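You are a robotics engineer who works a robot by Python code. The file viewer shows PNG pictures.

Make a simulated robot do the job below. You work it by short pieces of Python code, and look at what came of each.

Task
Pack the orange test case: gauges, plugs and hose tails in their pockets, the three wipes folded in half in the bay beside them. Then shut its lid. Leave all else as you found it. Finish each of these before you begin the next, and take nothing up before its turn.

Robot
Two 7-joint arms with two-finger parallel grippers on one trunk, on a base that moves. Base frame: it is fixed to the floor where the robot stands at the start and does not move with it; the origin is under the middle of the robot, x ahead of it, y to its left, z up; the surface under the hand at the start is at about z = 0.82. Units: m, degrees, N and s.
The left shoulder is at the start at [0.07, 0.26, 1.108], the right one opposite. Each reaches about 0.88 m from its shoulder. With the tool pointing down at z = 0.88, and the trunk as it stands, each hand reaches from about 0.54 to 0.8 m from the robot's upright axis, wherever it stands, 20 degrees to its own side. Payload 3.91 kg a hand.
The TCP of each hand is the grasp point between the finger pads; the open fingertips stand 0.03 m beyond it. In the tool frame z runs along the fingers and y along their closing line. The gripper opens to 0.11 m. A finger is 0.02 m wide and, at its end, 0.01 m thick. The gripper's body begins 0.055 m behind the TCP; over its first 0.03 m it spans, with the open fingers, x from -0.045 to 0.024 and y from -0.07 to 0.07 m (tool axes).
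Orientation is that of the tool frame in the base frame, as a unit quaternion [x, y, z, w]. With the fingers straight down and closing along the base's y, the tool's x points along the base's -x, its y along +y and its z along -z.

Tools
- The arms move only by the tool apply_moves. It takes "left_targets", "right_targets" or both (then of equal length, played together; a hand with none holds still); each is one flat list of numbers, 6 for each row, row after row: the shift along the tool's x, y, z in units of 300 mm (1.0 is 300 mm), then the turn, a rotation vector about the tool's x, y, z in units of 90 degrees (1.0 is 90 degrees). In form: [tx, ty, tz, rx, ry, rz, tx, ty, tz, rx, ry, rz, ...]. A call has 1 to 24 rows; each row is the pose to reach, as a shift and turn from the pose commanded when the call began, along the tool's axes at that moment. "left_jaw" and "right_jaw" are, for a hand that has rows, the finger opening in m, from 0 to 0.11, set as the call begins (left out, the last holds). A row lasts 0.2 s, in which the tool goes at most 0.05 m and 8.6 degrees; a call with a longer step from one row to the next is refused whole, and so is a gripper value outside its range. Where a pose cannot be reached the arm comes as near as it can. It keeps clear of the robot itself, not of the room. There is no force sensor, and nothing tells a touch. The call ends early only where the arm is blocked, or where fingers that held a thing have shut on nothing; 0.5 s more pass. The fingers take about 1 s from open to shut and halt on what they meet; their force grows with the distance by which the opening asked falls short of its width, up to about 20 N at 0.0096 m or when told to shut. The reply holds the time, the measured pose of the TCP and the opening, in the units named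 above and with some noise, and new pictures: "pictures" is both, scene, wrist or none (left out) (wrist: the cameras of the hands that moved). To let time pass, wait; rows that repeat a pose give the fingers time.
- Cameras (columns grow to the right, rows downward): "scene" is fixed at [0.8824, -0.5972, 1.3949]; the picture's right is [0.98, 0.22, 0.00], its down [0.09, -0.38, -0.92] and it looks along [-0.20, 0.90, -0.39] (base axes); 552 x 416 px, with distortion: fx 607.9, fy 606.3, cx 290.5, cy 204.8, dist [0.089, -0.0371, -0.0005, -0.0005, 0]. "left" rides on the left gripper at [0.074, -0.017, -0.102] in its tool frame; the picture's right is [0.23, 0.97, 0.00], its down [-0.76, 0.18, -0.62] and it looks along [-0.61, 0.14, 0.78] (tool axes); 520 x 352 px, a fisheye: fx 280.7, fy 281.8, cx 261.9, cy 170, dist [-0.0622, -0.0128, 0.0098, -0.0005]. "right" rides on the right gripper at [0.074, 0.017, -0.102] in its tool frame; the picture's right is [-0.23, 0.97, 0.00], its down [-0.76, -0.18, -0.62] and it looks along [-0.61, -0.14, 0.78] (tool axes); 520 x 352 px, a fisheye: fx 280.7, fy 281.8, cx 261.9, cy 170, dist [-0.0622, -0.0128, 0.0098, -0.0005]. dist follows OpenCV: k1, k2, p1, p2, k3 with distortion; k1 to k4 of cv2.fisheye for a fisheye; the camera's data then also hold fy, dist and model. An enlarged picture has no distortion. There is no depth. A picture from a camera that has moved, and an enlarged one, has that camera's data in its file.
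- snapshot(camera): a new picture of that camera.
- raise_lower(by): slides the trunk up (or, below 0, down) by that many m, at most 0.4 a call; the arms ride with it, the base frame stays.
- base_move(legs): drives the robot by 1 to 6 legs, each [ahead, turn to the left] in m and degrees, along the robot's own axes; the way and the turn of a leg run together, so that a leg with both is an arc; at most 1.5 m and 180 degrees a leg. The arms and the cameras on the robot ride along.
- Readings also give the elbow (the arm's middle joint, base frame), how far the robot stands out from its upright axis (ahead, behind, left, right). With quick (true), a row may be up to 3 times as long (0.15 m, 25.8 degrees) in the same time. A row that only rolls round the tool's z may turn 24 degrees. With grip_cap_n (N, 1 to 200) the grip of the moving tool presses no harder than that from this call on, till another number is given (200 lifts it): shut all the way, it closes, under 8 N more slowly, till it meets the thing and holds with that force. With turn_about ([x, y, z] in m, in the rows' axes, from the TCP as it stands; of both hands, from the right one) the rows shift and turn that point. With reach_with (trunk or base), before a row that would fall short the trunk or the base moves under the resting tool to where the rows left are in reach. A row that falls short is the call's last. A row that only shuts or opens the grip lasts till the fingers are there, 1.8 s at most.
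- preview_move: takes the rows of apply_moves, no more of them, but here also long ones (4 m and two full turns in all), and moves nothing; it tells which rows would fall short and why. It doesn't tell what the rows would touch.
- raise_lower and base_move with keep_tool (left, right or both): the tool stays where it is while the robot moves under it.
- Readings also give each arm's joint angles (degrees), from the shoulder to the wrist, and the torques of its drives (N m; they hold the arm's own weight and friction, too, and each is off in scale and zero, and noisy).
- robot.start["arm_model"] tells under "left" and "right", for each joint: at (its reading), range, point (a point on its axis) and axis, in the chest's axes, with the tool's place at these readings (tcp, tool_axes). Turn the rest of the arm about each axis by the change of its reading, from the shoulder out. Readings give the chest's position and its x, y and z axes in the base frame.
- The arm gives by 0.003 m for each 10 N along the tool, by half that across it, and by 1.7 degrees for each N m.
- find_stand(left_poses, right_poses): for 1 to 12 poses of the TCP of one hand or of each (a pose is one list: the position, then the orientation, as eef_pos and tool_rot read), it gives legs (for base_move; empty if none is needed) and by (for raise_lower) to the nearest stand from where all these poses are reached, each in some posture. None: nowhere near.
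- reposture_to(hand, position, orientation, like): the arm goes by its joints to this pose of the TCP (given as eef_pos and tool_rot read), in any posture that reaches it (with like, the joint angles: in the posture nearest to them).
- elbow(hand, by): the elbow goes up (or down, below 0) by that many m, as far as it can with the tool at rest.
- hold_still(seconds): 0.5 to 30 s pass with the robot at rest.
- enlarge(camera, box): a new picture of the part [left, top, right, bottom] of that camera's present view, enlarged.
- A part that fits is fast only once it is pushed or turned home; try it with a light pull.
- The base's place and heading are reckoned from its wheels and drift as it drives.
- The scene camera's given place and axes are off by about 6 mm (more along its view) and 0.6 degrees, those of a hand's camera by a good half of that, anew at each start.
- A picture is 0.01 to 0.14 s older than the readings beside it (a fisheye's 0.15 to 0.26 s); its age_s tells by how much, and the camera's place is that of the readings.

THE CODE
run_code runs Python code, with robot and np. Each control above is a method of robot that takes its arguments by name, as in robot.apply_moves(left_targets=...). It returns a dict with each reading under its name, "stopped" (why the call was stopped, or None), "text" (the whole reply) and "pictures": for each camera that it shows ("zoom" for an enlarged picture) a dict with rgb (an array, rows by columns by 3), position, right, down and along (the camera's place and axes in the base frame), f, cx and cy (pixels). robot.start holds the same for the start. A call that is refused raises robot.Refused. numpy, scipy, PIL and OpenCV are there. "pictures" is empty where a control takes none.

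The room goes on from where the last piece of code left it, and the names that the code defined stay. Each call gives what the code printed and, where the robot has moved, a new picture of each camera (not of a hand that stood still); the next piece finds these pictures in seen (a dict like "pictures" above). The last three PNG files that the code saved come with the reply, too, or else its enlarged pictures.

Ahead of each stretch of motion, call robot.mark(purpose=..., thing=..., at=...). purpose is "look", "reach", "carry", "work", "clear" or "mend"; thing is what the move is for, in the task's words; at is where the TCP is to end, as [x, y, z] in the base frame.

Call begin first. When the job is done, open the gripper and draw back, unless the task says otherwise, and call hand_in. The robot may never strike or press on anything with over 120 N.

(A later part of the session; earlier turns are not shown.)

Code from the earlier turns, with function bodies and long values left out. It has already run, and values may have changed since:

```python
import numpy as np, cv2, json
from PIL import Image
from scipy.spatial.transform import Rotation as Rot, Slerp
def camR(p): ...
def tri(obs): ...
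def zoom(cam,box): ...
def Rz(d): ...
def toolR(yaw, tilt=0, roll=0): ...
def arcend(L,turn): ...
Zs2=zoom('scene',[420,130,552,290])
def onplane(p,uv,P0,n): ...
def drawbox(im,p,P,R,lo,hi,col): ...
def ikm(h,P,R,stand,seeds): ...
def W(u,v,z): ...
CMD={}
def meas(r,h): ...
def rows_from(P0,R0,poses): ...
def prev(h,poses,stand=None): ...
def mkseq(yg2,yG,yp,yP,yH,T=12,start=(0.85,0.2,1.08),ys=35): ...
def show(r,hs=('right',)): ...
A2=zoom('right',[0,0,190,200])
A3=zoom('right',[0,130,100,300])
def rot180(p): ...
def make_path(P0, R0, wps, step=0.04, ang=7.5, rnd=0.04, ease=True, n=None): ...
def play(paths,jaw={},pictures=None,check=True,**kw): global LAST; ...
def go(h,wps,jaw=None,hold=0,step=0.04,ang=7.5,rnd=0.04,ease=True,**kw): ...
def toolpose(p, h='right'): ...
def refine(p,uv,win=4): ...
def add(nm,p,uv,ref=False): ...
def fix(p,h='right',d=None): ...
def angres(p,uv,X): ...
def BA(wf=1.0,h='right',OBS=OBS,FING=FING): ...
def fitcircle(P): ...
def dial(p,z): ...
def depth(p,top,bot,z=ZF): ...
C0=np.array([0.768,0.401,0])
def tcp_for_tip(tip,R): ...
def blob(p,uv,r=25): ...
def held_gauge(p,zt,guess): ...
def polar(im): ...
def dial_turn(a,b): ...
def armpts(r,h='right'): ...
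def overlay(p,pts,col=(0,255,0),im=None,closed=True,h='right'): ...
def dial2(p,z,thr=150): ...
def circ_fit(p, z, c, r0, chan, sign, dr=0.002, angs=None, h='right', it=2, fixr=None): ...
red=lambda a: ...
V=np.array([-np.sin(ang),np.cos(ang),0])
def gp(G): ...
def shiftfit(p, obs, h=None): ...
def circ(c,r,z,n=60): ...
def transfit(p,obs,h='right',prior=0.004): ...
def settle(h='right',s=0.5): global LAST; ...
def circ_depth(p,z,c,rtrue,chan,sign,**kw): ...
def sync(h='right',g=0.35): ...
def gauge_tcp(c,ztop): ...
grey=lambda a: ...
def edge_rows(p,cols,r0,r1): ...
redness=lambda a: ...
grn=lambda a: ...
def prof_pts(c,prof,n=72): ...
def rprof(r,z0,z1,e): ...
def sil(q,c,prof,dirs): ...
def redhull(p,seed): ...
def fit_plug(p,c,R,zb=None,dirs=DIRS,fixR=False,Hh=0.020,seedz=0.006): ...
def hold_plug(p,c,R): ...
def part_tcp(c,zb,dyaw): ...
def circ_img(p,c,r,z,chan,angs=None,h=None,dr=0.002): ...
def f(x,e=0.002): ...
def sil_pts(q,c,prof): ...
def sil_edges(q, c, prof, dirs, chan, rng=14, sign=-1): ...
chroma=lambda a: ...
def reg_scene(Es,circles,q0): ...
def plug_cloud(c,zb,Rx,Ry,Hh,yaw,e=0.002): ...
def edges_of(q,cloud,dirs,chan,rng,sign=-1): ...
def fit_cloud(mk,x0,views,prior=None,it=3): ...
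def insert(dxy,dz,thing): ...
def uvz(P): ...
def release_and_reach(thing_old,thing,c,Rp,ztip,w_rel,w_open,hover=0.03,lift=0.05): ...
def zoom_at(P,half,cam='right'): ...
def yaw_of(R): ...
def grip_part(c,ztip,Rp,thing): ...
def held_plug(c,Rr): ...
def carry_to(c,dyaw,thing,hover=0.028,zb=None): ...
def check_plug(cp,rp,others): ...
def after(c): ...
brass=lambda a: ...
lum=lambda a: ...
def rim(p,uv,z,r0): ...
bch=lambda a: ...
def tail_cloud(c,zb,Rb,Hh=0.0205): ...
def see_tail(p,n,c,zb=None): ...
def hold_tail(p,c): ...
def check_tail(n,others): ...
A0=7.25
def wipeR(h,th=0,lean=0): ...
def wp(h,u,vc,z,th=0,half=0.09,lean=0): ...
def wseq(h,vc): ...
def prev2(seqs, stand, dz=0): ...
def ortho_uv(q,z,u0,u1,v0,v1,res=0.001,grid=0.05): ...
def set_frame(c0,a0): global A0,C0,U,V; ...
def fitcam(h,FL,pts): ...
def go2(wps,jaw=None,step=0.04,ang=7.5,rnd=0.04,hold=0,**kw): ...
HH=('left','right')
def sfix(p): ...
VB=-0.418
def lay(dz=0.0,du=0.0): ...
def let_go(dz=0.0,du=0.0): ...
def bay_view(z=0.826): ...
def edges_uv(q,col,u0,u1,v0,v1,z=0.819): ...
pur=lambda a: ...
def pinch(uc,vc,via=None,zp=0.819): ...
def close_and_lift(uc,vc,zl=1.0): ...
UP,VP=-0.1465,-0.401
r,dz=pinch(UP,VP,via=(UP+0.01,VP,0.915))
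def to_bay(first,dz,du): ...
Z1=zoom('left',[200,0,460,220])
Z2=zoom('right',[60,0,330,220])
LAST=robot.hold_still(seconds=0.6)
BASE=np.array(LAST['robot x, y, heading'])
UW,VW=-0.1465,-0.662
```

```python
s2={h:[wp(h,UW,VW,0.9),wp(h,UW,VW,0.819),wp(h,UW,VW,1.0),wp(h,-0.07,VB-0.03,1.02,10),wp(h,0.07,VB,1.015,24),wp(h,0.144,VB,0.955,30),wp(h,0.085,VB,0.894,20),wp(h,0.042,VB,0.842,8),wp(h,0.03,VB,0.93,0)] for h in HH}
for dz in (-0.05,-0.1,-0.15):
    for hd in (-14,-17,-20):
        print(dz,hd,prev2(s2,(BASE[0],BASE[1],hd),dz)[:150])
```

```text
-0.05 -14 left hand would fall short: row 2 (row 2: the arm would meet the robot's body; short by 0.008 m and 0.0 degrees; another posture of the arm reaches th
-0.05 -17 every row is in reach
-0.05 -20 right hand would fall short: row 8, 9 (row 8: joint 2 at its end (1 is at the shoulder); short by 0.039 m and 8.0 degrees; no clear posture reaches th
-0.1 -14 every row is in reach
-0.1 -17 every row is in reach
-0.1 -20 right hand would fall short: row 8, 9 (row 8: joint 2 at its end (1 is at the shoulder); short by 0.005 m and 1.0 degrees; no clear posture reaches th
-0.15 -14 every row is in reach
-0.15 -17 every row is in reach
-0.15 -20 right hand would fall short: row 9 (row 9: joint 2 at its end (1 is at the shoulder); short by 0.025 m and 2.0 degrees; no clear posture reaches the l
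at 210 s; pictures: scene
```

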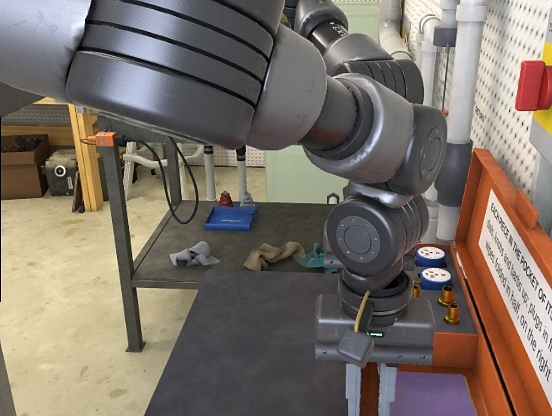

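```python
robot.mark(purpose='reach',thing='wipe',at=wp('left',UW,VW,0.93)[0].tolist())
r=robot.raise_lower(by=-0.10,keep_tool='both'); show(r,HH)
r=robot.base_move(legs=[[0,-21.5]]); show(r,HH); LAST=r
LAST=robot.hold_still(seconds=0.5)
for h in HH: CMD[h]=meas(LAST,h)
BASE=np.array(LAST['robot x, y, heading'])
r=go2({h:[wp(h,UW,VW,0.925)] for h in HH},jaw=0.045)
LAST=robot.hold_still(seconds=0.5); sync('left'); sync('right')
sr=robot.snapshot(camera='right')['pictures']['right']; sl=robot.snapshot(camera='left')['pictures']['left']
Image.fromarray(np.hstack([ortho_uv(fix(sl,'left'),0.819,-0.31,0.05,-0.82,-0.48,res=0.0007),ortho_uv(fix(sr,'right'),0.819,-0.31,0.05,-0.82,-0.48,res=0.0007)])).save('b.png')
```

```text
t 212.4 stopped None base [0.2721, 0.0434, 5.8] chest [0.2726, 0.0427, 1.2951]
left [0.8156, 0.0817, 0.9689] [0.659, 0.752, 0.001, -0.001] w 0.0195 q [87.7, -5.5, -99.8, 66.8, -80.3, 1.6, 74.6] elbow [0.695, 0.279, 1.275]
right [0.8395, -0.0982, 0.9706] [0.753, -0.658, 0.0, 0.0] w 0.0195 q [94.0, 23.3, -110.0, 90.8, -71.6, 3.4, 65.3] elbow [0.737, -0.297, 1.31]
t 214.4 stopped None base [0.2691, 0.0421, -15.8] chest [0.2723, 0.0415, 1.2951]
left [0.7919, -0.1208, 0.9691] [0.787, 0.616, 0.001, 0.0] w 0.0195 q [87.7, -5.5, -99.7, 66.8, -80.4, 1.6, 74.6] elbow [0.752, 0.1081, 1.275]
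right [0.7481, -0.2965, 0.9698] [-0.617, 0.787, 0.0, 0.0] w 0.0195 q [93.9, 23.3, -110.0, 90.8, -71.6, 3.4, 65.3] elbow [0.58, -0.443, 1.309]
left t 216.5 pos [ 0.6946 -0.182   0.9552] err mm [-0.6  0.   0.2] deg [-0.09  0.08 -0.1 ] w 0.0445 q [91, -17, -110, 73, -70, 7, 115] stop None
right t 216.5 pos [ 0.7185 -0.3605  0.9548] err mm [-0.6 -0.1 -0.2] deg [0.08 0.09 0.23] w 0.0445 q [95, 32, -115, 94, -67, 2, 38] stop None
at 217 s; pictures: scene, right, left, b.png
```

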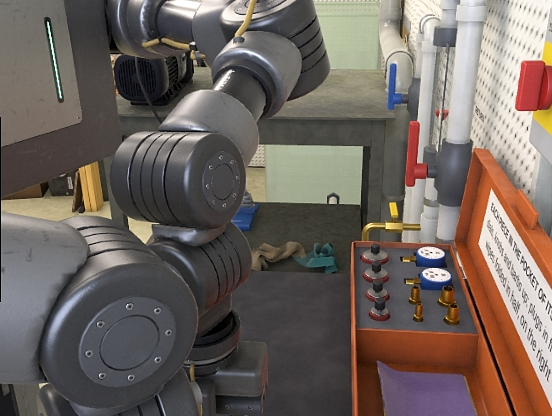

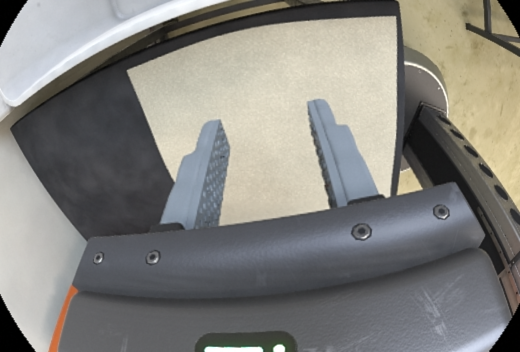

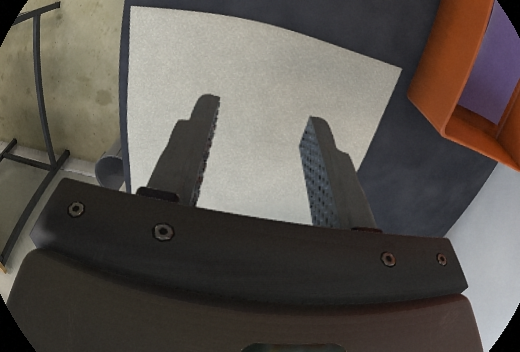

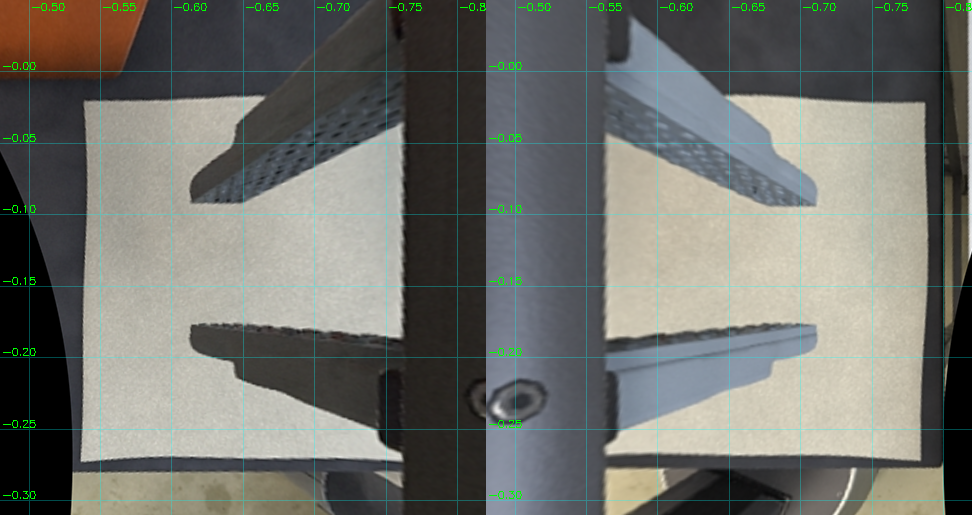

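```python
Z3=zoom('scene',[350,335,490,416]); Image.fromarray(Z3['rgb']).save('a.png')
Z4=zoom('left',[420,0,520,160]); Image.fromarray(Z4['rgb']).save('b.png')
```

```text
at 217 s; pictures: a.png, b.png
```

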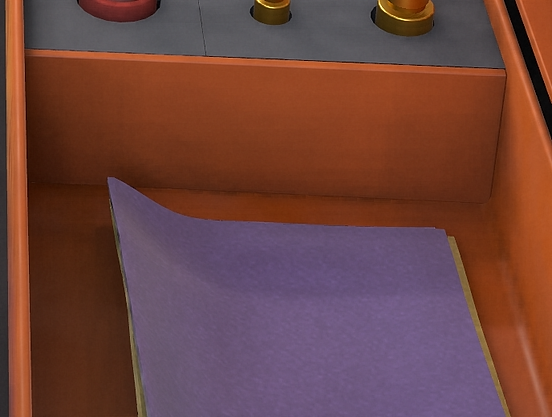

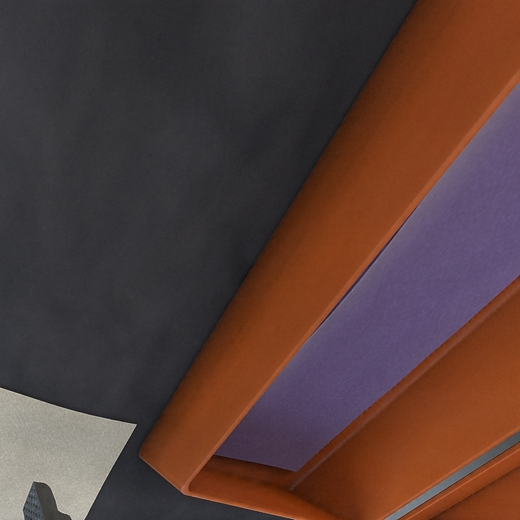

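```python
UW,VW=-0.146,-0.663
r,dz=pinch(UW,VW)
assert min(dz)>0.0012
r=close_and_lift(UW,VW)
LAST=robot.hold_still(seconds=0.6)
Z1=zoom('left',[210,0,330,130]); Z2=zoom('right',[200,0,320,130]); Image.fromarray(np.hstack([Z1['rgb'],Z2['rgb']])).save('a.png')
```

```text
left t 218.6 pos [ 0.6965 -0.1817  0.8508] err mm [0.7 1.3 1.8] deg [-0.09  0.08 -0.1 ] w 0.0445 q [79, -20, -118, 60, -64, 3, 107] stop None
right t 218.6 pos [ 0.7205 -0.3615  0.8518] err mm [ 0.7 -0.1  2.8] deg [-0.09  0.08  0.23] w 0.0445 q [83, 28, -117, 83, -59, -3, 32] stop None
press mm [1.8 2.8]
left t 223.8 pos [ 0.6962 -0.1819  0.8508] err mm [0.4 1.1 1.8] deg [-0.16 -0.01 -0.1 ] w 0.0036 q [79, -20, -118, 60, -64, 3, 107] stop None
right t 223.8 pos [ 0.7199 -0.3607  0.8518] err mm [0.1 0.7 2.8] deg [-0.32 -0.02  0.23] w 0.0046 q [83, 28, -117, 83, -59, -3, 32] stop None
left t 225.9 pos [ 0.6971 -0.1814  1.0288] err mm [ 1.3  1.6 -1.2] deg [-0.09  0.08 -0.1 ] w 0.0027 q [101, -16, -108, 78, -72, 15, 118] stop None
right t 225.9 pos [ 0.7202 -0.3613  1.0306] err mm [0.4 0.1 0.6] deg [-0.33  0.14  0.23] w 0.0023 q [105, 32, -117, 99, -70, 10, 42] stop None
at 227 s; pictures: scene, right, left, a.png
```

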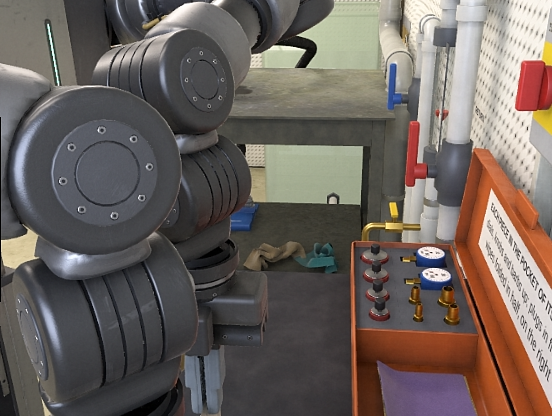

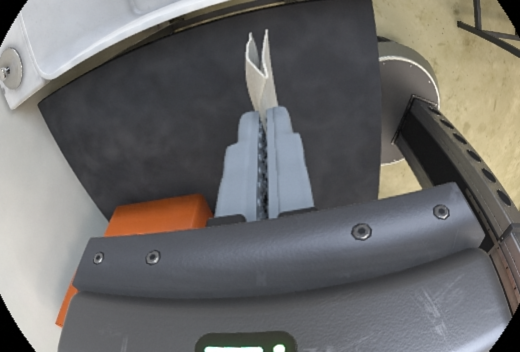

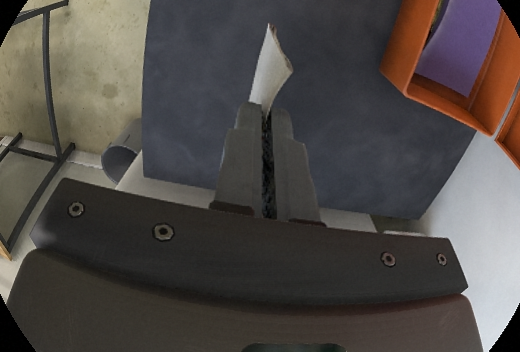

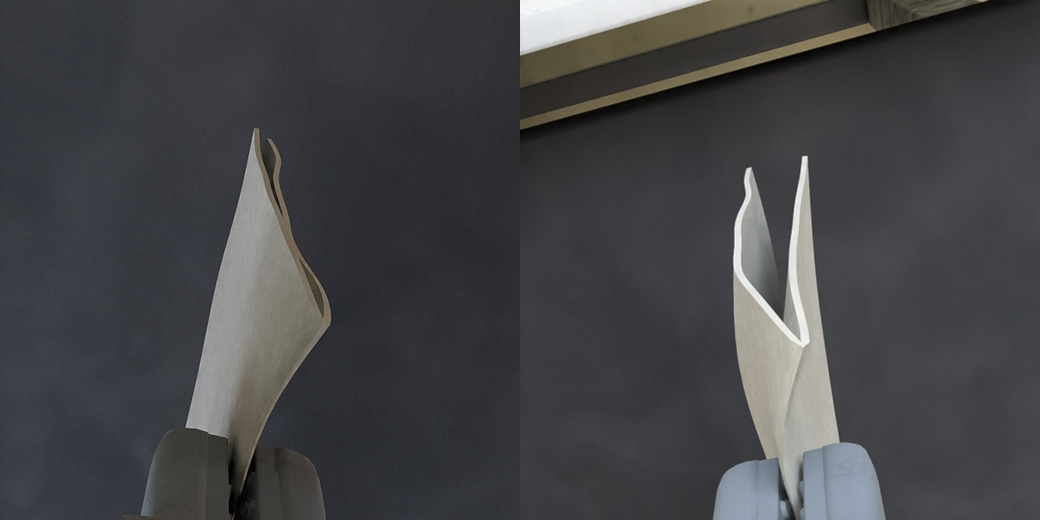

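```python
r=to_bay((-0.075,VB-0.03,1.022,10),0.009,-0.004)
LAST=robot.hold_still(seconds=0.6)
for h in HH: print(uvz(armpts(LAST,h)[3:6]))
sr=robot.snapshot(camera='right')['pictures']['right']; sl=robot.snapshot(camera='left')['pictures']['left']
Z1=zoom('left',[170,0,320,130]); Z2=zoom('right',[220,0,370,130]); Image.fromarray(np.hstack([Z1['rgb'],Z2['rgb']])).save('a.png')
```

```text
left t 231.1 pos [0.9356 0.0974 0.9786] err mm [ 0.8  1.1 -1.4] deg [0.16 0.03 0.21] w 0.0027 q [99, 20, -124, 95, -63, -24, 98] stop None
right t 231.1 pos [ 0.9597 -0.0822  0.9805] err mm [ 0.9 -0.1  0.5] deg [-0.12 -0.17  0.05] w 0.0023 q [90, -11, -117, 51, -47, -4, 44] stop None
[[ 0.0072 -0.1298  1.3363]
 [ 0.0256 -0.3321  1.2201]
 [ 0.0346 -0.3277  1.1431]]
[[-0.1994 -0.6143  1.2845]
 [-0.0014 -0.5114  1.2139]
 [ 0.0342 -0.5078  1.1451]]
at 233 s; pictures: scene, right, left, a.png
```

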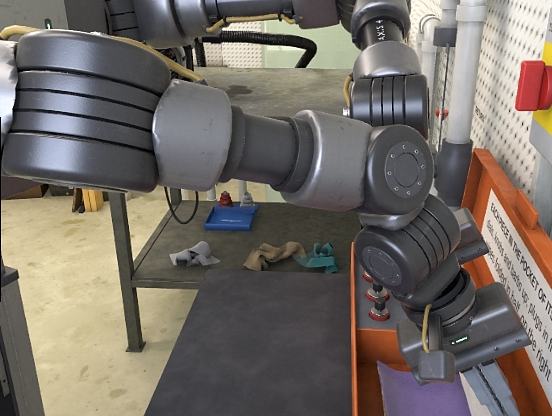

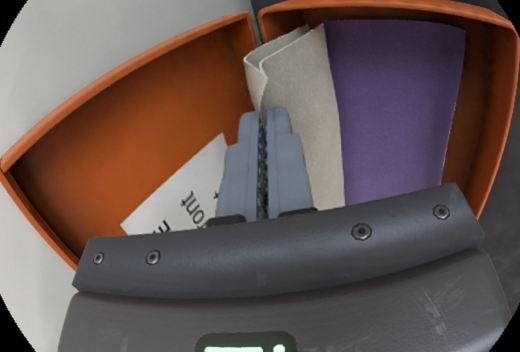

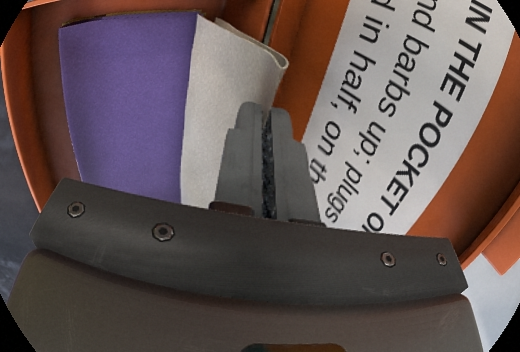

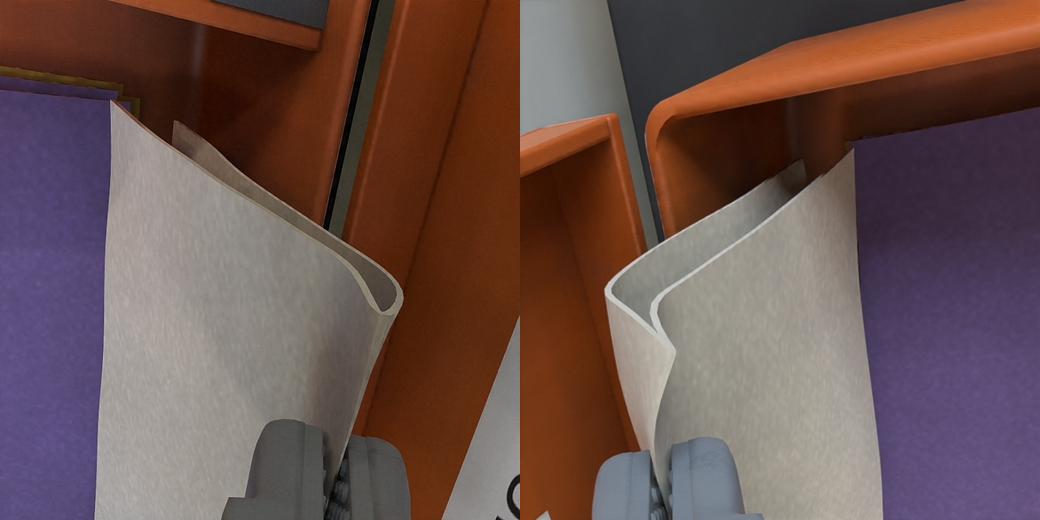

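```python
r=lay(0.008,-0.003)
LAST=robot.hold_still(seconds=0.5)
Z1=zoom('left',[200,0,460,220]); Z2=zoom('right',[60,0,330,220]); Image.fromarray(np.hstack([Z1['rgb'],Z2['rgb']])).save('a.png')
```

```text
left t 235.6 pos [0.8458 0.0859 0.8696] err mm [ 0.4  1.6 -0.1] deg [ 0.03 -0.05  0.09] w 0.0029 q [87, 20, -122, 91, -58, -11, 95] stop None
right t 235.6 pos [ 0.87   -0.0929  0.871 ] err mm [0.6 1.2 1.3] deg [-0.22  0.02  0.15] w 0.0023 q [81, -15, -120, 42, -58, 9, 40] stop None
at 236 s; pictures: scene, right, left, a.png
```

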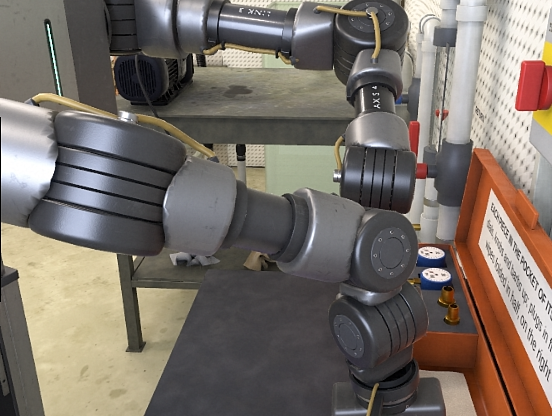

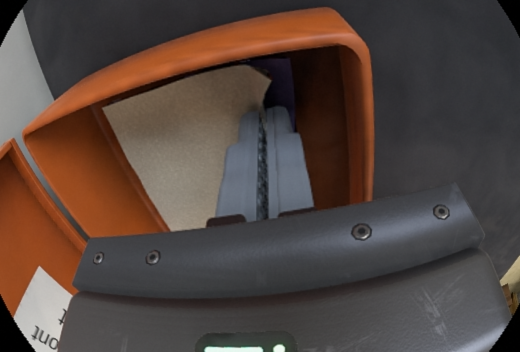

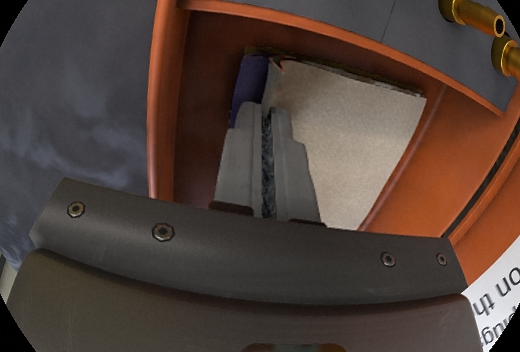

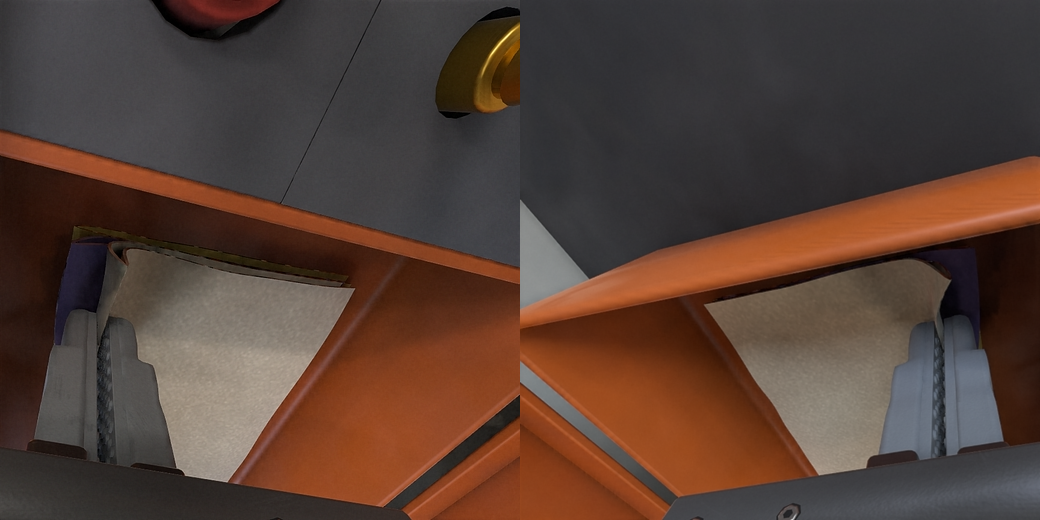

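```python
robot.mark(purpose='clear',thing='wipe',at=wp('left',0.036,VB,0.875)[0].tolist())
play({h:[CMD[h]] for h in HH},{h:0.02 for h in HH})
r=play({h:[wp(h,u,VB,z,th) for u,z,th in [(0.039,0.846,6),(0.036,0.858,3),(0.036,0.876,2)]] for h in HH})
LAST=robot.hold_still(seconds=0.6)
Z1=zoom('left',[200,0,440,200]); Z2=zoom('right',[90,0,330,200]); Image.fromarray(np.hstack([Z1['rgb'],Z2['rgb']])).save('a.png')
Z5=zoom('left',[215,20,325,130]); Z6=zoom('right',[200,20,310,130]); g=lambda a:(255*(a/255.)**0.6).astype(np.uint8); Image.fromarray(g(np.hstack([Z5['rgb'],Z6['rgb']]))).save('b.png')
```

```text
left t 237.2 pos [0.8463 0.0857 0.8679] err mm [ 0.9  1.4 -1.8] deg [0.02 0.12 0.16] w 0.0198 q [87, 20, -122, 91, -58, -11, 95] stop None
right t 237.2 pos [ 0.8703 -0.0938  0.8699] err mm [0.9 0.3 0.2] deg [-0.22  0.02  0.07] w 0.0203 q [81, -15, -120, 42, -58, 9, 40] stop None
left t 238.3 pos [0.8431 0.085  0.9055] err mm [ 0.5  1.1 -0.5] deg [0.09 0.3  0.07] w 0.0198 q [92, 21, -120, 92, -60, -1, 94] stop None
right t 238.3 pos [ 0.8671 -0.0943  0.9064] err mm [0.6 0.2 0.4] deg [0.02 0.05 0.06] w 0.0203 q [84, -19, -123, 34, -65, 20, 36] stop None
at 239 s; pictures: scene, right, left, a.png, b.png
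```

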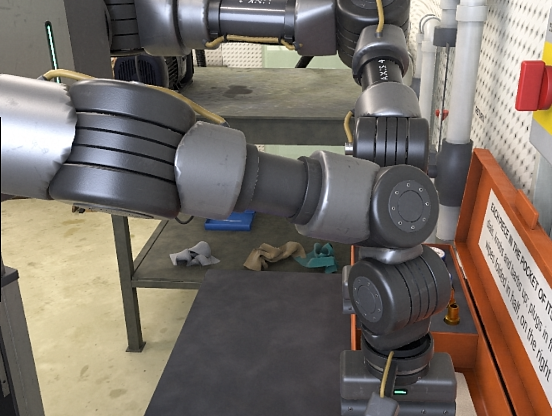

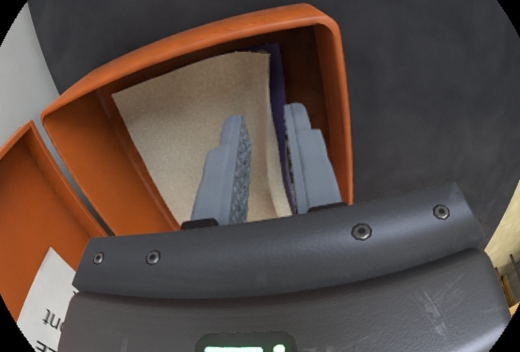

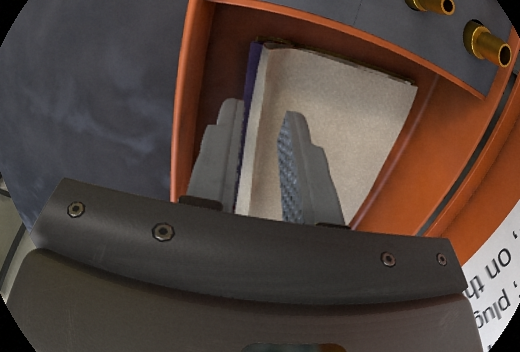

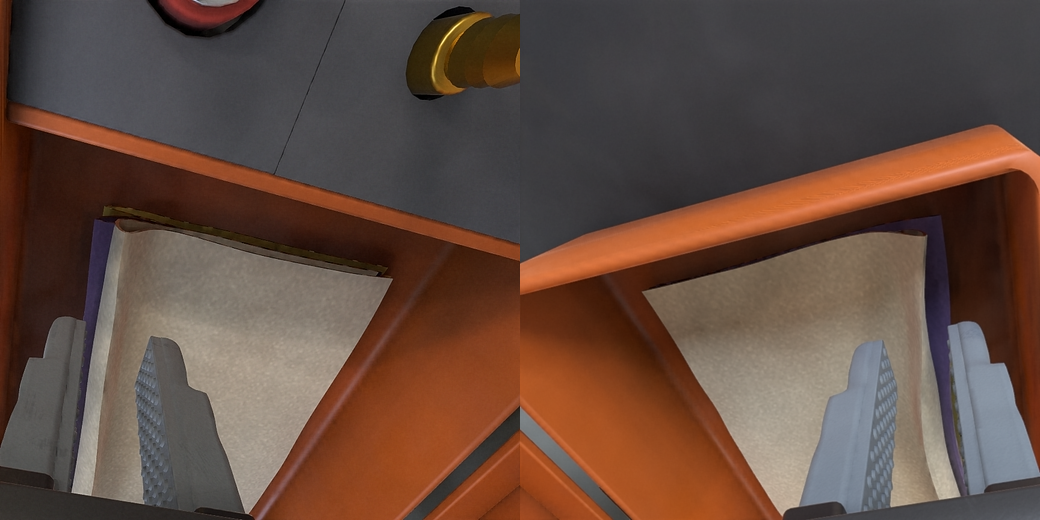

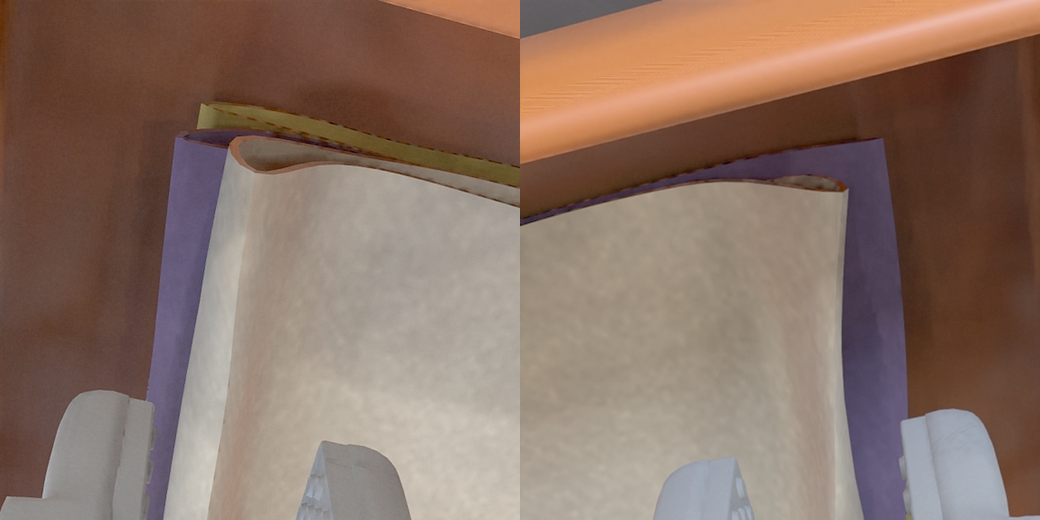

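```python
robot.mark(purpose='work',thing='wipe',at=wp('left',0.036,VB,0.841)[0].tolist())
r=play({h:[wp(h,u,VB,z,2) for u,z in [(0.041,0.875),(0.045,0.873),(0.046,0.870),(0.046,0.866),(0.044,0.859),(0.041,0.851),(0.038,0.845),(0.036,0.841)]] for h in HH},{h:0.003 for h in HH})
robot.mark(purpose='clear',thing='wipe',at=wp('left',0.02,VB,0.93)[0].tolist())
r=play({h:[wp(h,u,VB,z,th) for u,z,th in [(0.036,0.85,2),(0.036,0.875,3),(0.034,0.902,5),(0.024,0.922,7),(0.012,0.93,8)]] for h in HH})
LAST=robot.hold_still(seconds=0.6); sync('left'); sync('right')
bay_view(0.838)
Z5=zoom('left',[250,5,400,125]); Z6=zoom('right',[130,5,280,125]); Image.fromarray(g(np.hstack([Z5['rgb'],Z6['rgb']]))).save('c.png')
```

```text
left t 240.9 pos [0.8434 0.0854 0.8698] err mm [ 0.8  1.5 -1.2] deg [0.09 0.3  0.07] w 0.0036 q [87, 20, -121, 88, -58, -3, 91] stop None
right t 240.9 pos [ 0.8674 -0.0943  0.8717] err mm [0.9 0.2 0.7] deg [0.02 0.05 0.06] w 0.0026 q [81, -22, -134, 30, -58, 28, 40] stop None
left t 242.4 pos [0.8173 0.0819 0.9582] err mm [ 1.6  1.6 -1.5] deg [0.1  0.04 0.17] w 0.0036 q [98, 22, -118, 106, -66, -8, 106] stop None
right t 242.4 pos [ 0.8407 -0.0972  0.96  ] err mm [1.1 0.9 0.3] deg [-0.14 -0.05  0.15] w 0.0026 q [93, -7, -115, 68, -63, 6, 53] stop None
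at 243 s; pictures: scene, right, left, a.png, b.png, c.png
```

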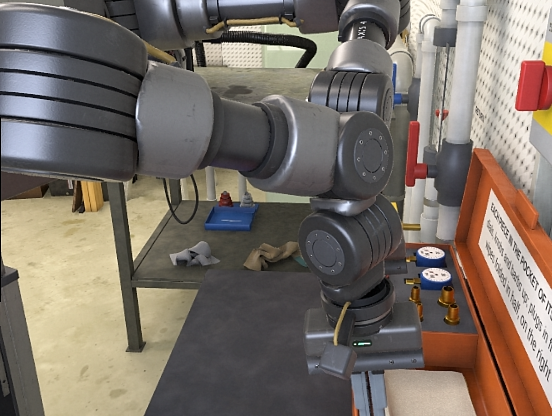

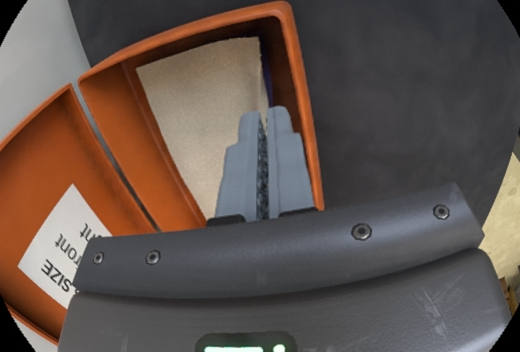

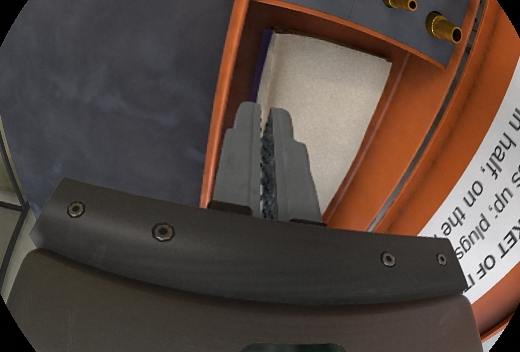

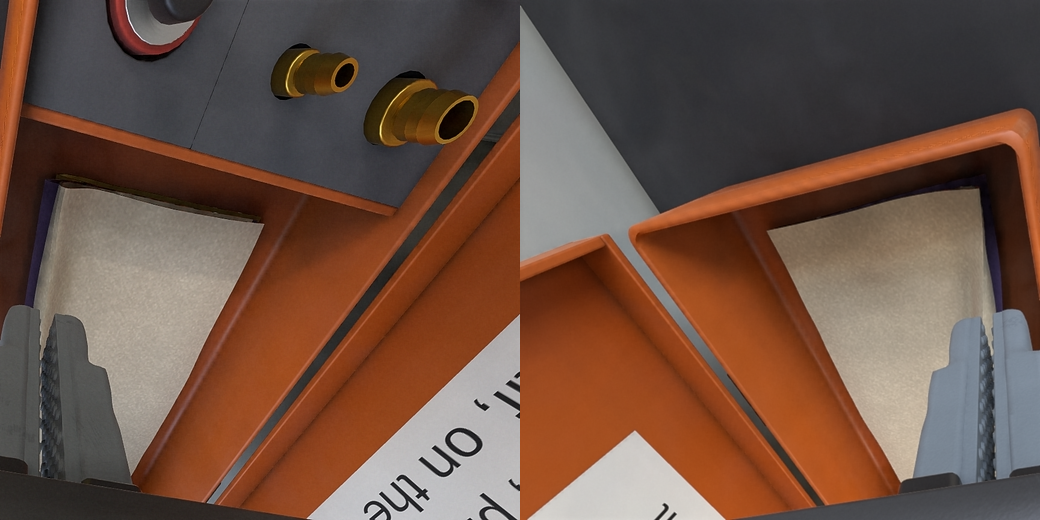

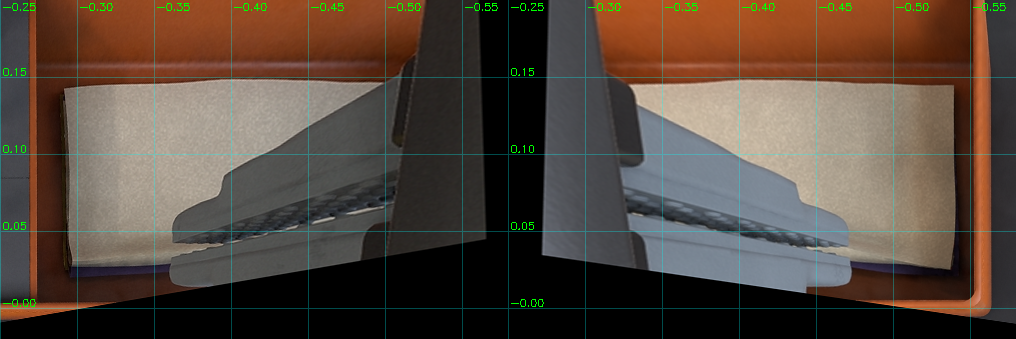

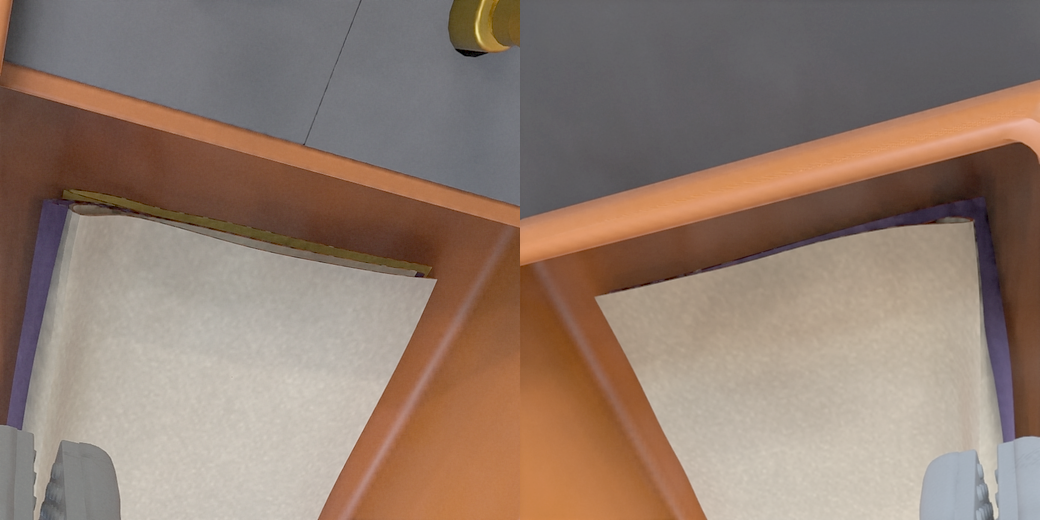

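```python
C0old=np.array([0.768,0.401,0])
def old2new(q):
    q=dict(q); Rr=Rz(A0-7.25); q['right'],q['down'],q['along']=(Rr@camR(q).T).T; q['position']=Rr@(np.array(q['position'])-C0old)+C0; return q
Zt=zoom('scene',[495,175,552,245]); Zh=zoom('scene',[435,235,485,290])
Zl=zoom('left',[400,20,520,140])
Image.fromarray(np.hstack([Zt['rgb'],Zh['rgb']])).save('a.png')
up=lambda p,b,k=4: cv2.resize(p['rgb'][b[1]:b[3],b[0]:b[2]],None,fx=k,fy=k,interpolation=cv2.INTER_CUBIC)
Image.fromarray(np.vstack([up(A2,(170,440,300,510)),up(A3,(165,15,295,85))])).save('b.png'); Image.fromarray(Zl['rgb']).save('c.png')
```

```text
at 243 s; pictures: a.png, b.png, c.png
```

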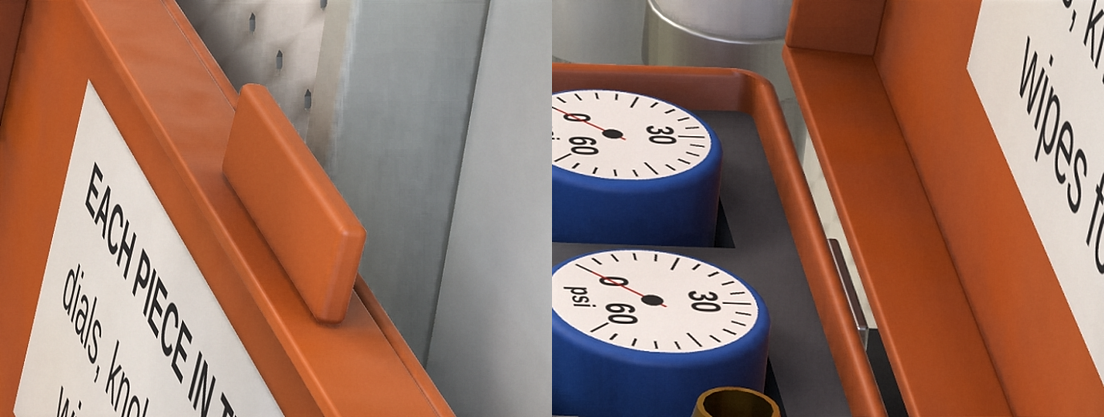

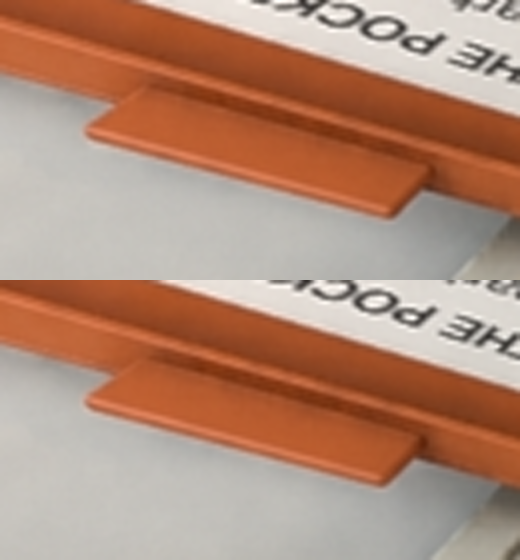

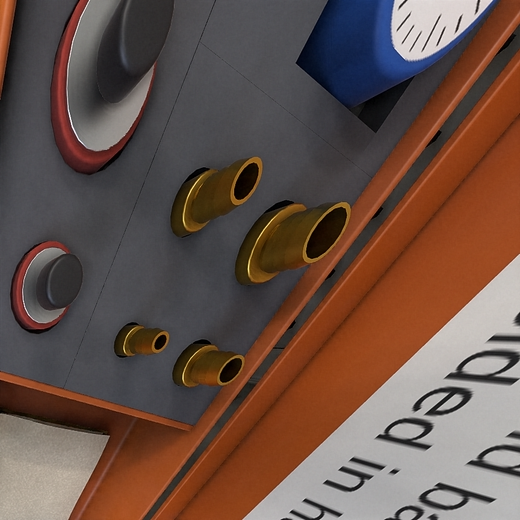

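```python
qa=old2new(fix(A2)); qt=sfix(Zt); qh=sfix(Zh)
for nm,a_,b_ in [('tip right',(170+85/4,440+130/4),(350,232)),('tip left',(170+394/4,440+216/4),(241,87)),('base right',(170+143/4,440+86/4),(315,318)),('base left',(170+432/4,440+166/4),(222,172))]:
    X_,e=tri([(qa,a_),(qt,b_)]); print(nm,uvz(X_),e)
print('tab end face',uvz(onplane(qt,[(350,232),(366,235),(315,318),(343,318)],C0+V*-0.325,V)))
print('lid profile',uvz(onplane(sfix(Zs2),[(283,48),(320,52),(232,290),(264,292),(224,299)],C0+V*-0.002,V)))
print('lid low rim / case rim',uvz(onplane(qh,[(232,47),(323,55),(222,85),(0,63)],C0+V*-0.004,V)))
print('hinge pin',uvz(onplane(qh,[(284,240),(314,327)],C0+[0,0,0.8905],np.array([0,0,1.]))))
for h in HH: print(h,uvz(armpts(LAST,h)[[1,3]]))
```

```text
tip right [[ 0.2056 -0.3256  1.0906]] [0.0003, 0.0003]
tip left [[ 0.205  -0.2449  1.0899]] [0.0013, 0.0013]
base right [[ 0.2016 -0.3252  1.0717]] [0.0002, 0.0002]
base left [[ 0.2023 -0.2467  1.0698]] [0.0004, 0.0004]
tab end face [[ 0.206  -0.325   1.0905]
 [ 0.2091 -0.325   1.0899]
 [ 0.2016 -0.325   1.0716]
 [ 0.207  -0.325   1.0717]]
lid profile [[ 0.1952 -0.002   1.0652]
 [ 0.2188 -0.002   1.0626]
 [ 0.1767 -0.002   0.8897]
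 [ 0.1984 -0.002   0.8886]
 [ 0.1718 -0.002   0.8826]]
lid low rim / case rim [[ 0.1764 -0.004   0.891 ]
 [ 0.1977 -0.004   0.8893]
 [ 0.1749 -0.004   0.8808]
 [ 0.1226 -0.004   0.8856]]
hinge pin [[ 0.1739 -0.0964  0.8905]
 [ 0.1741 -0.1338  0.8905]]
left [[-0.3674 -0.0823  1.2938]
 [ 0.0089 -0.1211  1.3271]]
right [[-0.575  -0.5593  1.2939]
 [-0.2046 -0.6419  1.303 ]]
at 243 s; pictures: none, as the robot has not moved
```

```python
HU,HZ=0.177,0.890; VT=-0.285
piv=np.array([0.2065,1.0847])-[HU,HZ]; RP=np.linalg.norm(piv); AP=np.degrees(np.arctan2(piv[1],piv[0])); print(RP,AP)
def lidpose(a,t,back=0.0,dr=0.0,d=0.003):
    R=toolR(A0,t); an=np.radians(AP+a); P=W(HU+(RP+dr)*np.cos(an),VT,HZ+(RP+dr)*np.sin(an))
    return P+R[:,2]*(d-0.03-back),R
seqL=[lidpose(0,50,0.06),lidpose(0,50),lidpose(24,51),lidpose(48,52),lidpose(72,53),lidpose(96,55),lidpose(96,55,0.06)]
def rest(h): return (W(-0.12,-0.72 if h=='right' else 0.03,1.03),toolR(A0+(45 if h=='right' else -45),0))
for hd in (-15.8,-5,5,15,25):
    for h,o in (('left','right'),('right','left')):
        Rr=Rz(BASE[2]-hd); ps=[(Rr@(P-[BASE[0],BASE[1],0])+[BASE[0],BASE[1],0],Rr@R) for P,R in seqL]
        Rb=Rz(BASE[2]); oth=(Rb@np.array([0.42,-0.36 if o=='right' else 0.36,0])+[BASE[0],BASE[1],1.05],toolR(BASE[2]+(40 if o=='right' else -40),0))
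        t=robot.preview_move(**{h+'_targets':rows_from(*CMD[h],ps),o+'_targets':rows_from(*CMD[o],[oth]*len(ps))})['text']; print(hd,h,t[:170])
```

```text
0.1969221673656879 81.3843518158359
-15.8 left left hand would fall short: row 1, 2, 3, 4, 5, 6, 7 (row 1: joint 5, 7 at its end (1 is at the shoulder); short by 0.055 m and 24.0 degrees; the last pose is in reach wit
-15.8 right right hand would fall short: row 1, 2, 3 (row 1: joint 2 at its end (1 is at the shoulder); short by 0.033 m and 10.0 degrees; another posture of the arm reaches the last
-5 left left hand would fall short: row 1, 2, 3, 4, 5, 6, 7 (row 1: joint 5, 7 at its end (1 is at the shoulder); short by 0.03 m and 12.0 degrees; another posture of the arm rea
-5 right right hand would fall short: row 4, 5, 6, 7 (row 4: joint 5, 7 at its end (1 is at the shoulder); short by 0.011 m and 0.0 degrees; another posture of the arm reaches the
5 left left hand would fall short: row 3, 4, 5, 6, 7 (row 3: joint 5, 7 at its end (1 is at the shoulder); short by 0.019 m and 0.0 degrees; another posture of the arm reaches t
5 right right hand would fall short: row 4, 5, 6, 7 (row 4: joint 5, 7 at its end (1 is at the shoulder); short by 0.073 m and 2.0 degrees; another posture of the arm reaches the
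15 left left hand would fall short: row 4, 5, 6, 7 (row 4: joint 5, 7 at its end (1 is at the shoulder); short by 0.046 m and 1.0 degrees; another posture of the arm reaches the 
15 right right hand would fall short: row 1, 3, 4, 5, 6, 7 (row 1: joint 5, 7 at its end (1 is at the shoulder); short by 0.005 m and 3.0 degrees; another posture of the arm reach
25 left left hand would fall short: row 5 (row 5: joint 5, 7 at its end (1 is at the shoulder); short by 0.031 m and 0.0 degrees; another posture of the arm reaches the last pose
25 right right hand would fall short: row 1, 2, 3, 4, 5, 6, 7 (row 1: joint 5, 7 at its end (1 is at the shoulder); short by 0.036 m and 16.0 degrees; the last pose is in reach wi
at 243 s; pictures: scene
```

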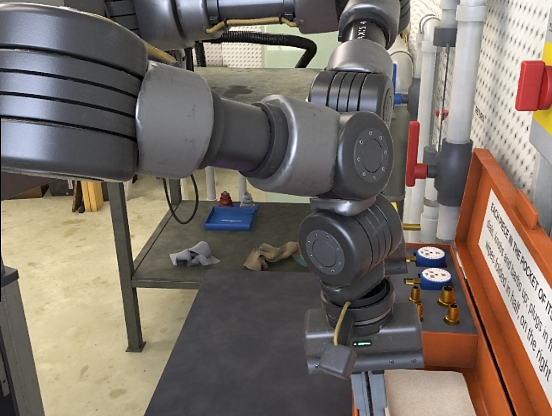

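```python
FLIP=np.diag([-1.,-1,1])
def lidpose(a,t,back=0.0,dr=0.0,d=0.004):
    R=toolR(A0,t)@FLIP; an=np.radians(AP+a); P=W(HU+(RP+dr)*np.cos(an),VT,HZ+(RP+dr)*np.sin(an))
    return P+R[:,2]*(d-0.03-back),R
Rb=Rz(BASE[2])
for t0,t1 in ((60,55),(60,45),(65,60)):
  seqL=[lidpose(0,t0,0.06)]+[lidpose(a,t0+(t1-t0)*a/96) for a in (0,24,48,72,96)]+[lidpose(96,t1,0.05)]
  for h,o in (('left','right'),('right','left')):
    oth=(Rb@np.array([0.45,-0.33 if o=='right' else 0.33,0])+[BASE[0],BASE[1],1.05],toolR(BASE[2]+(80 if o=='right' else -80),0))
    t=robot.preview_move(**{h+'_targets':rows_from(*CMD[h],seqL),o+'_targets':rows_from(*CMD[o],[oth]*len(seqL))})['text']; print(t0,t1,h,t[:220])
```

```text
60 55 left left hand would fall short: row 4, 5, 6, 7 (row 4: joint 3, 5 at its end (1 is at the shoulder); short by 0.038 m and 0.0 degrees; the last pose is in reach with the trunk moved by 0.05 m; with reach_with the robot looks
60 55 right right hand would fall short: row 2 (row 2: joint 2 at its end (1 is at the shoulder); short by 0.046 m and 0.0 degrees; another posture of the arm reaches the last pose; with reach_with the robot looks for a place from w
60 45 left left hand would fall short: row 5, 6, 7 (row 5: joint 3, 5 at its end (1 is at the shoulder); short by 0.032 m and 1.0 degrees; another posture of the arm reaches the last pose; with reach_with the robot looks for a plac
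60 45 right right hand would fall short: row 2, 3 (row 2: joint 2 at its end (1 is at the shoulder); short by 0.046 m and 0.0 degrees; another posture of the arm reaches the last pose; with reach_with the robot looks for a place fro
65 60 left left hand would fall short: row 3, 4, 5, 6, 7 (row 3: joint 3, 5 at its end (1 is at the shoulder); short by 0.01 m and 0.0 degrees; the last pose is in reach with the trunk moved by 0.1 m; with reach_with the robot look
65 60 right right hand would fall short: row 2 (row 2: joint 2 at its end (1 is at the shoulder); short by 0.026 m and 0.0 degrees; another posture of the arm reaches the last pose; with reach_with the robot looks for a place from w
at 243 s; pictures: scene
```

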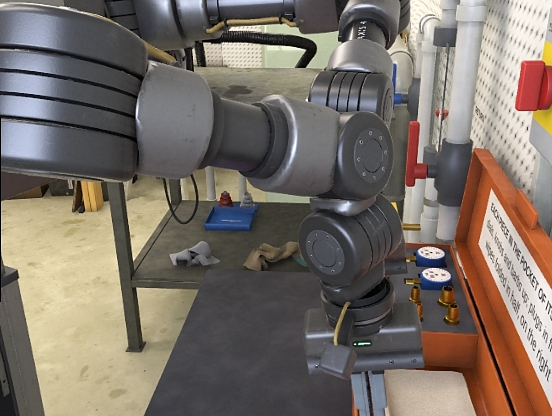

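```python
def pvlid(h,o,hd,dz,t0,t1):
    seqL=[lidpose(0,t0,0.06)]+[lidpose(a,t0+(t1-t0)*a/96) for a in (0,12,24,36,48,60,72,84,96)]+[lidpose(96,t1,0.05)]
    Rr=Rz(BASE[2]-hd); ps=[(Rr@(P-[BASE[0],BASE[1],dz])+[BASE[0],BASE[1],0],Rr@R) for P,R in seqL]
    oth=(Rb@np.array([0.45,-0.33 if o=='right' else 0.33,0])+[BASE[0],BASE[1],1.0],toolR(BASE[2]+(80 if o=='right' else -80),0))
    return robot.preview_move(**{h+'_targets':rows_from(*CMD[h],ps),o+'_targets':rows_from(*CMD[o],[oth]*len(ps))})['text'][:150]
for t0,t1 in ((60,55),(60,45)):
    for dz in (0.06,0.11): print('left',t0,t1,dz,pvlid('left','right',BASE[2],dz,t0,t1))
    for hd in (-8,0,7): print('right',t0,t1,hd,pvlid('right','left',hd,0,t0,t1))
```

```text
left 60 55 0.06 left hand would fall short: row 5, 6, 7, 8, 9, 10, 11 (row 5: joint 3, 5 at its end (1 is at the shoulder); short by 0.022 m and 0.0 degrees; another 
left 60 55 0.11 left hand would fall short: row 5, 6, 7, 8, 9, 10, 11 (row 5: joint 3, 5 at its end (1 is at the shoulder); short by 0.029 m and 0.0 degrees; another 
right 60 55 -8 right hand would fall short: row 11 (row 11: joint 2, 5 at its end (1 is at the shoulder); short by 0.031 m and 0.0 degrees; another posture of the ar
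right 60 55 0 right hand would fall short: row 9, 11 (row 9: joint 2, 5 at its end (1 is at the shoulder); short by 0.041 m and 0.0 degrees; another posture of the 
right 60 55 7 right hand would fall short: row 8, 9, 10, 11 (row 8: joint 2, 5 at its end (1 is at the shoulder); short by 0.011 m and 0.0 degrees; another posture 
left 60 45 0.06 left hand would fall short: row 6, 7, 8, 9, 10, 11 (row 6: joint 3, 5 at its end (1 is at the shoulder); short by 0.012 m and 0.0 degrees; another pos
left 60 45 0.11 left hand would fall short: row 6, 7, 8, 9, 10, 11 (row 6: joint 3, 5 at its end (1 is at the shoulder); short by 0.032 m and 1.0 degrees; another pos
right 60 45 -8 every row is in reach
right 60 45 0 every row is in reach
right 60 45 7 every row is in reach
at 243 s; pictures: scene
```

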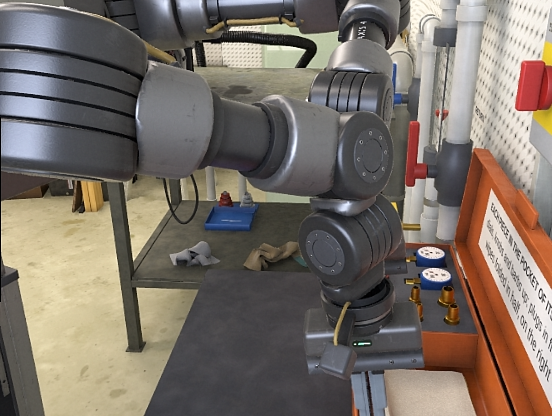

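```python
Rr=Rz(-10); ax_=np.array([BASE[0],BASE[1],0])
Pg,Rg=lidpose(0,60,0.085); Pg=Rr@(Pg-ax_)+ax_; Rg=Rr@Rg
Pl=Rb@np.array([0.40,0.42,0])+[BASE[0],BASE[1],1.06]; Rl=toolR(BASE[2]-60,0)
robot.mark(purpose='reach',thing='lid',at=lidpose(0,60,0.085)[0].tolist())
Rm=Slerp([0,1],Rot.from_matrix([CMD['right'][1],Rg]))(0.4).as_matrix(); Rlm=Slerp([0,1],Rot.from_matrix([CMD['left'][1],Rl]))(0.5).as_matrix()
wps={'left':[((CMD['left'][0]+Pl)/2+[-0.01,0,0.02],Rlm),(Pl,Rl)],'right':[(W(0.02,-0.49,1.06),Rm),(Pg,Rg)]}
ps={h:make_path(*CMD[h],wps[h],rnd=0.08) for h in HH}; n=max(len(p) for p in ps.values()); ps={h:make_path(*CMD[h],wps[h],rnd=0.08,n=n) for h in HH}; print(n)
r=play(ps,{'left':0.06,'right':0.104})
r=robot.base_move(legs=[[0,10]]); show(r,HH)
LAST=robot.hold_still(seconds=0.6); BASE=np.array(LAST['robot x, y, heading'])
for h in HH: CMD[h]=meas(LAST,h)
```

```text
14
left t 246.4 pos [0.7692 0.3375 1.0588] err mm [ 0.9  0.2 -1.2] deg [-0.16 -0.02 -0.23] w 0.0603 q [119, 65, -122, 126, -78, 6, 88] stop None
right t 246.4 pos [0.9189 0.023  1.14  ] err mm [ 0.6 -0.6 -0.2] deg [-0.02  0.1   0.1 ] w 0.1035 q [106, -19, -112, 78, -60, -39, -7] stop None
t 247.9 stopped None base [0.271, 0.0396, -6.0] chest [0.2722, 0.045, 1.2955]
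left [0.7105, 0.4207, 1.0578] [0.545, 0.838, -0.001, 0.0] w 0.0603 q [118.7, 64.5, -122.5, 126.0, -78.1, 6.0, 88.6] elbow [0.574, 0.605, 1.37]
right [0.9118, 0.1371, 1.1406] [0.865, 0.058, 0.498, -0.033] w 0.1035 q [106.5, -18.7, -111.9, 77.8, -60.0, -38.8, -6.8] elbow [0.667, -0.111, 1.384]
at 248 s; pictures: scene, right, left
```

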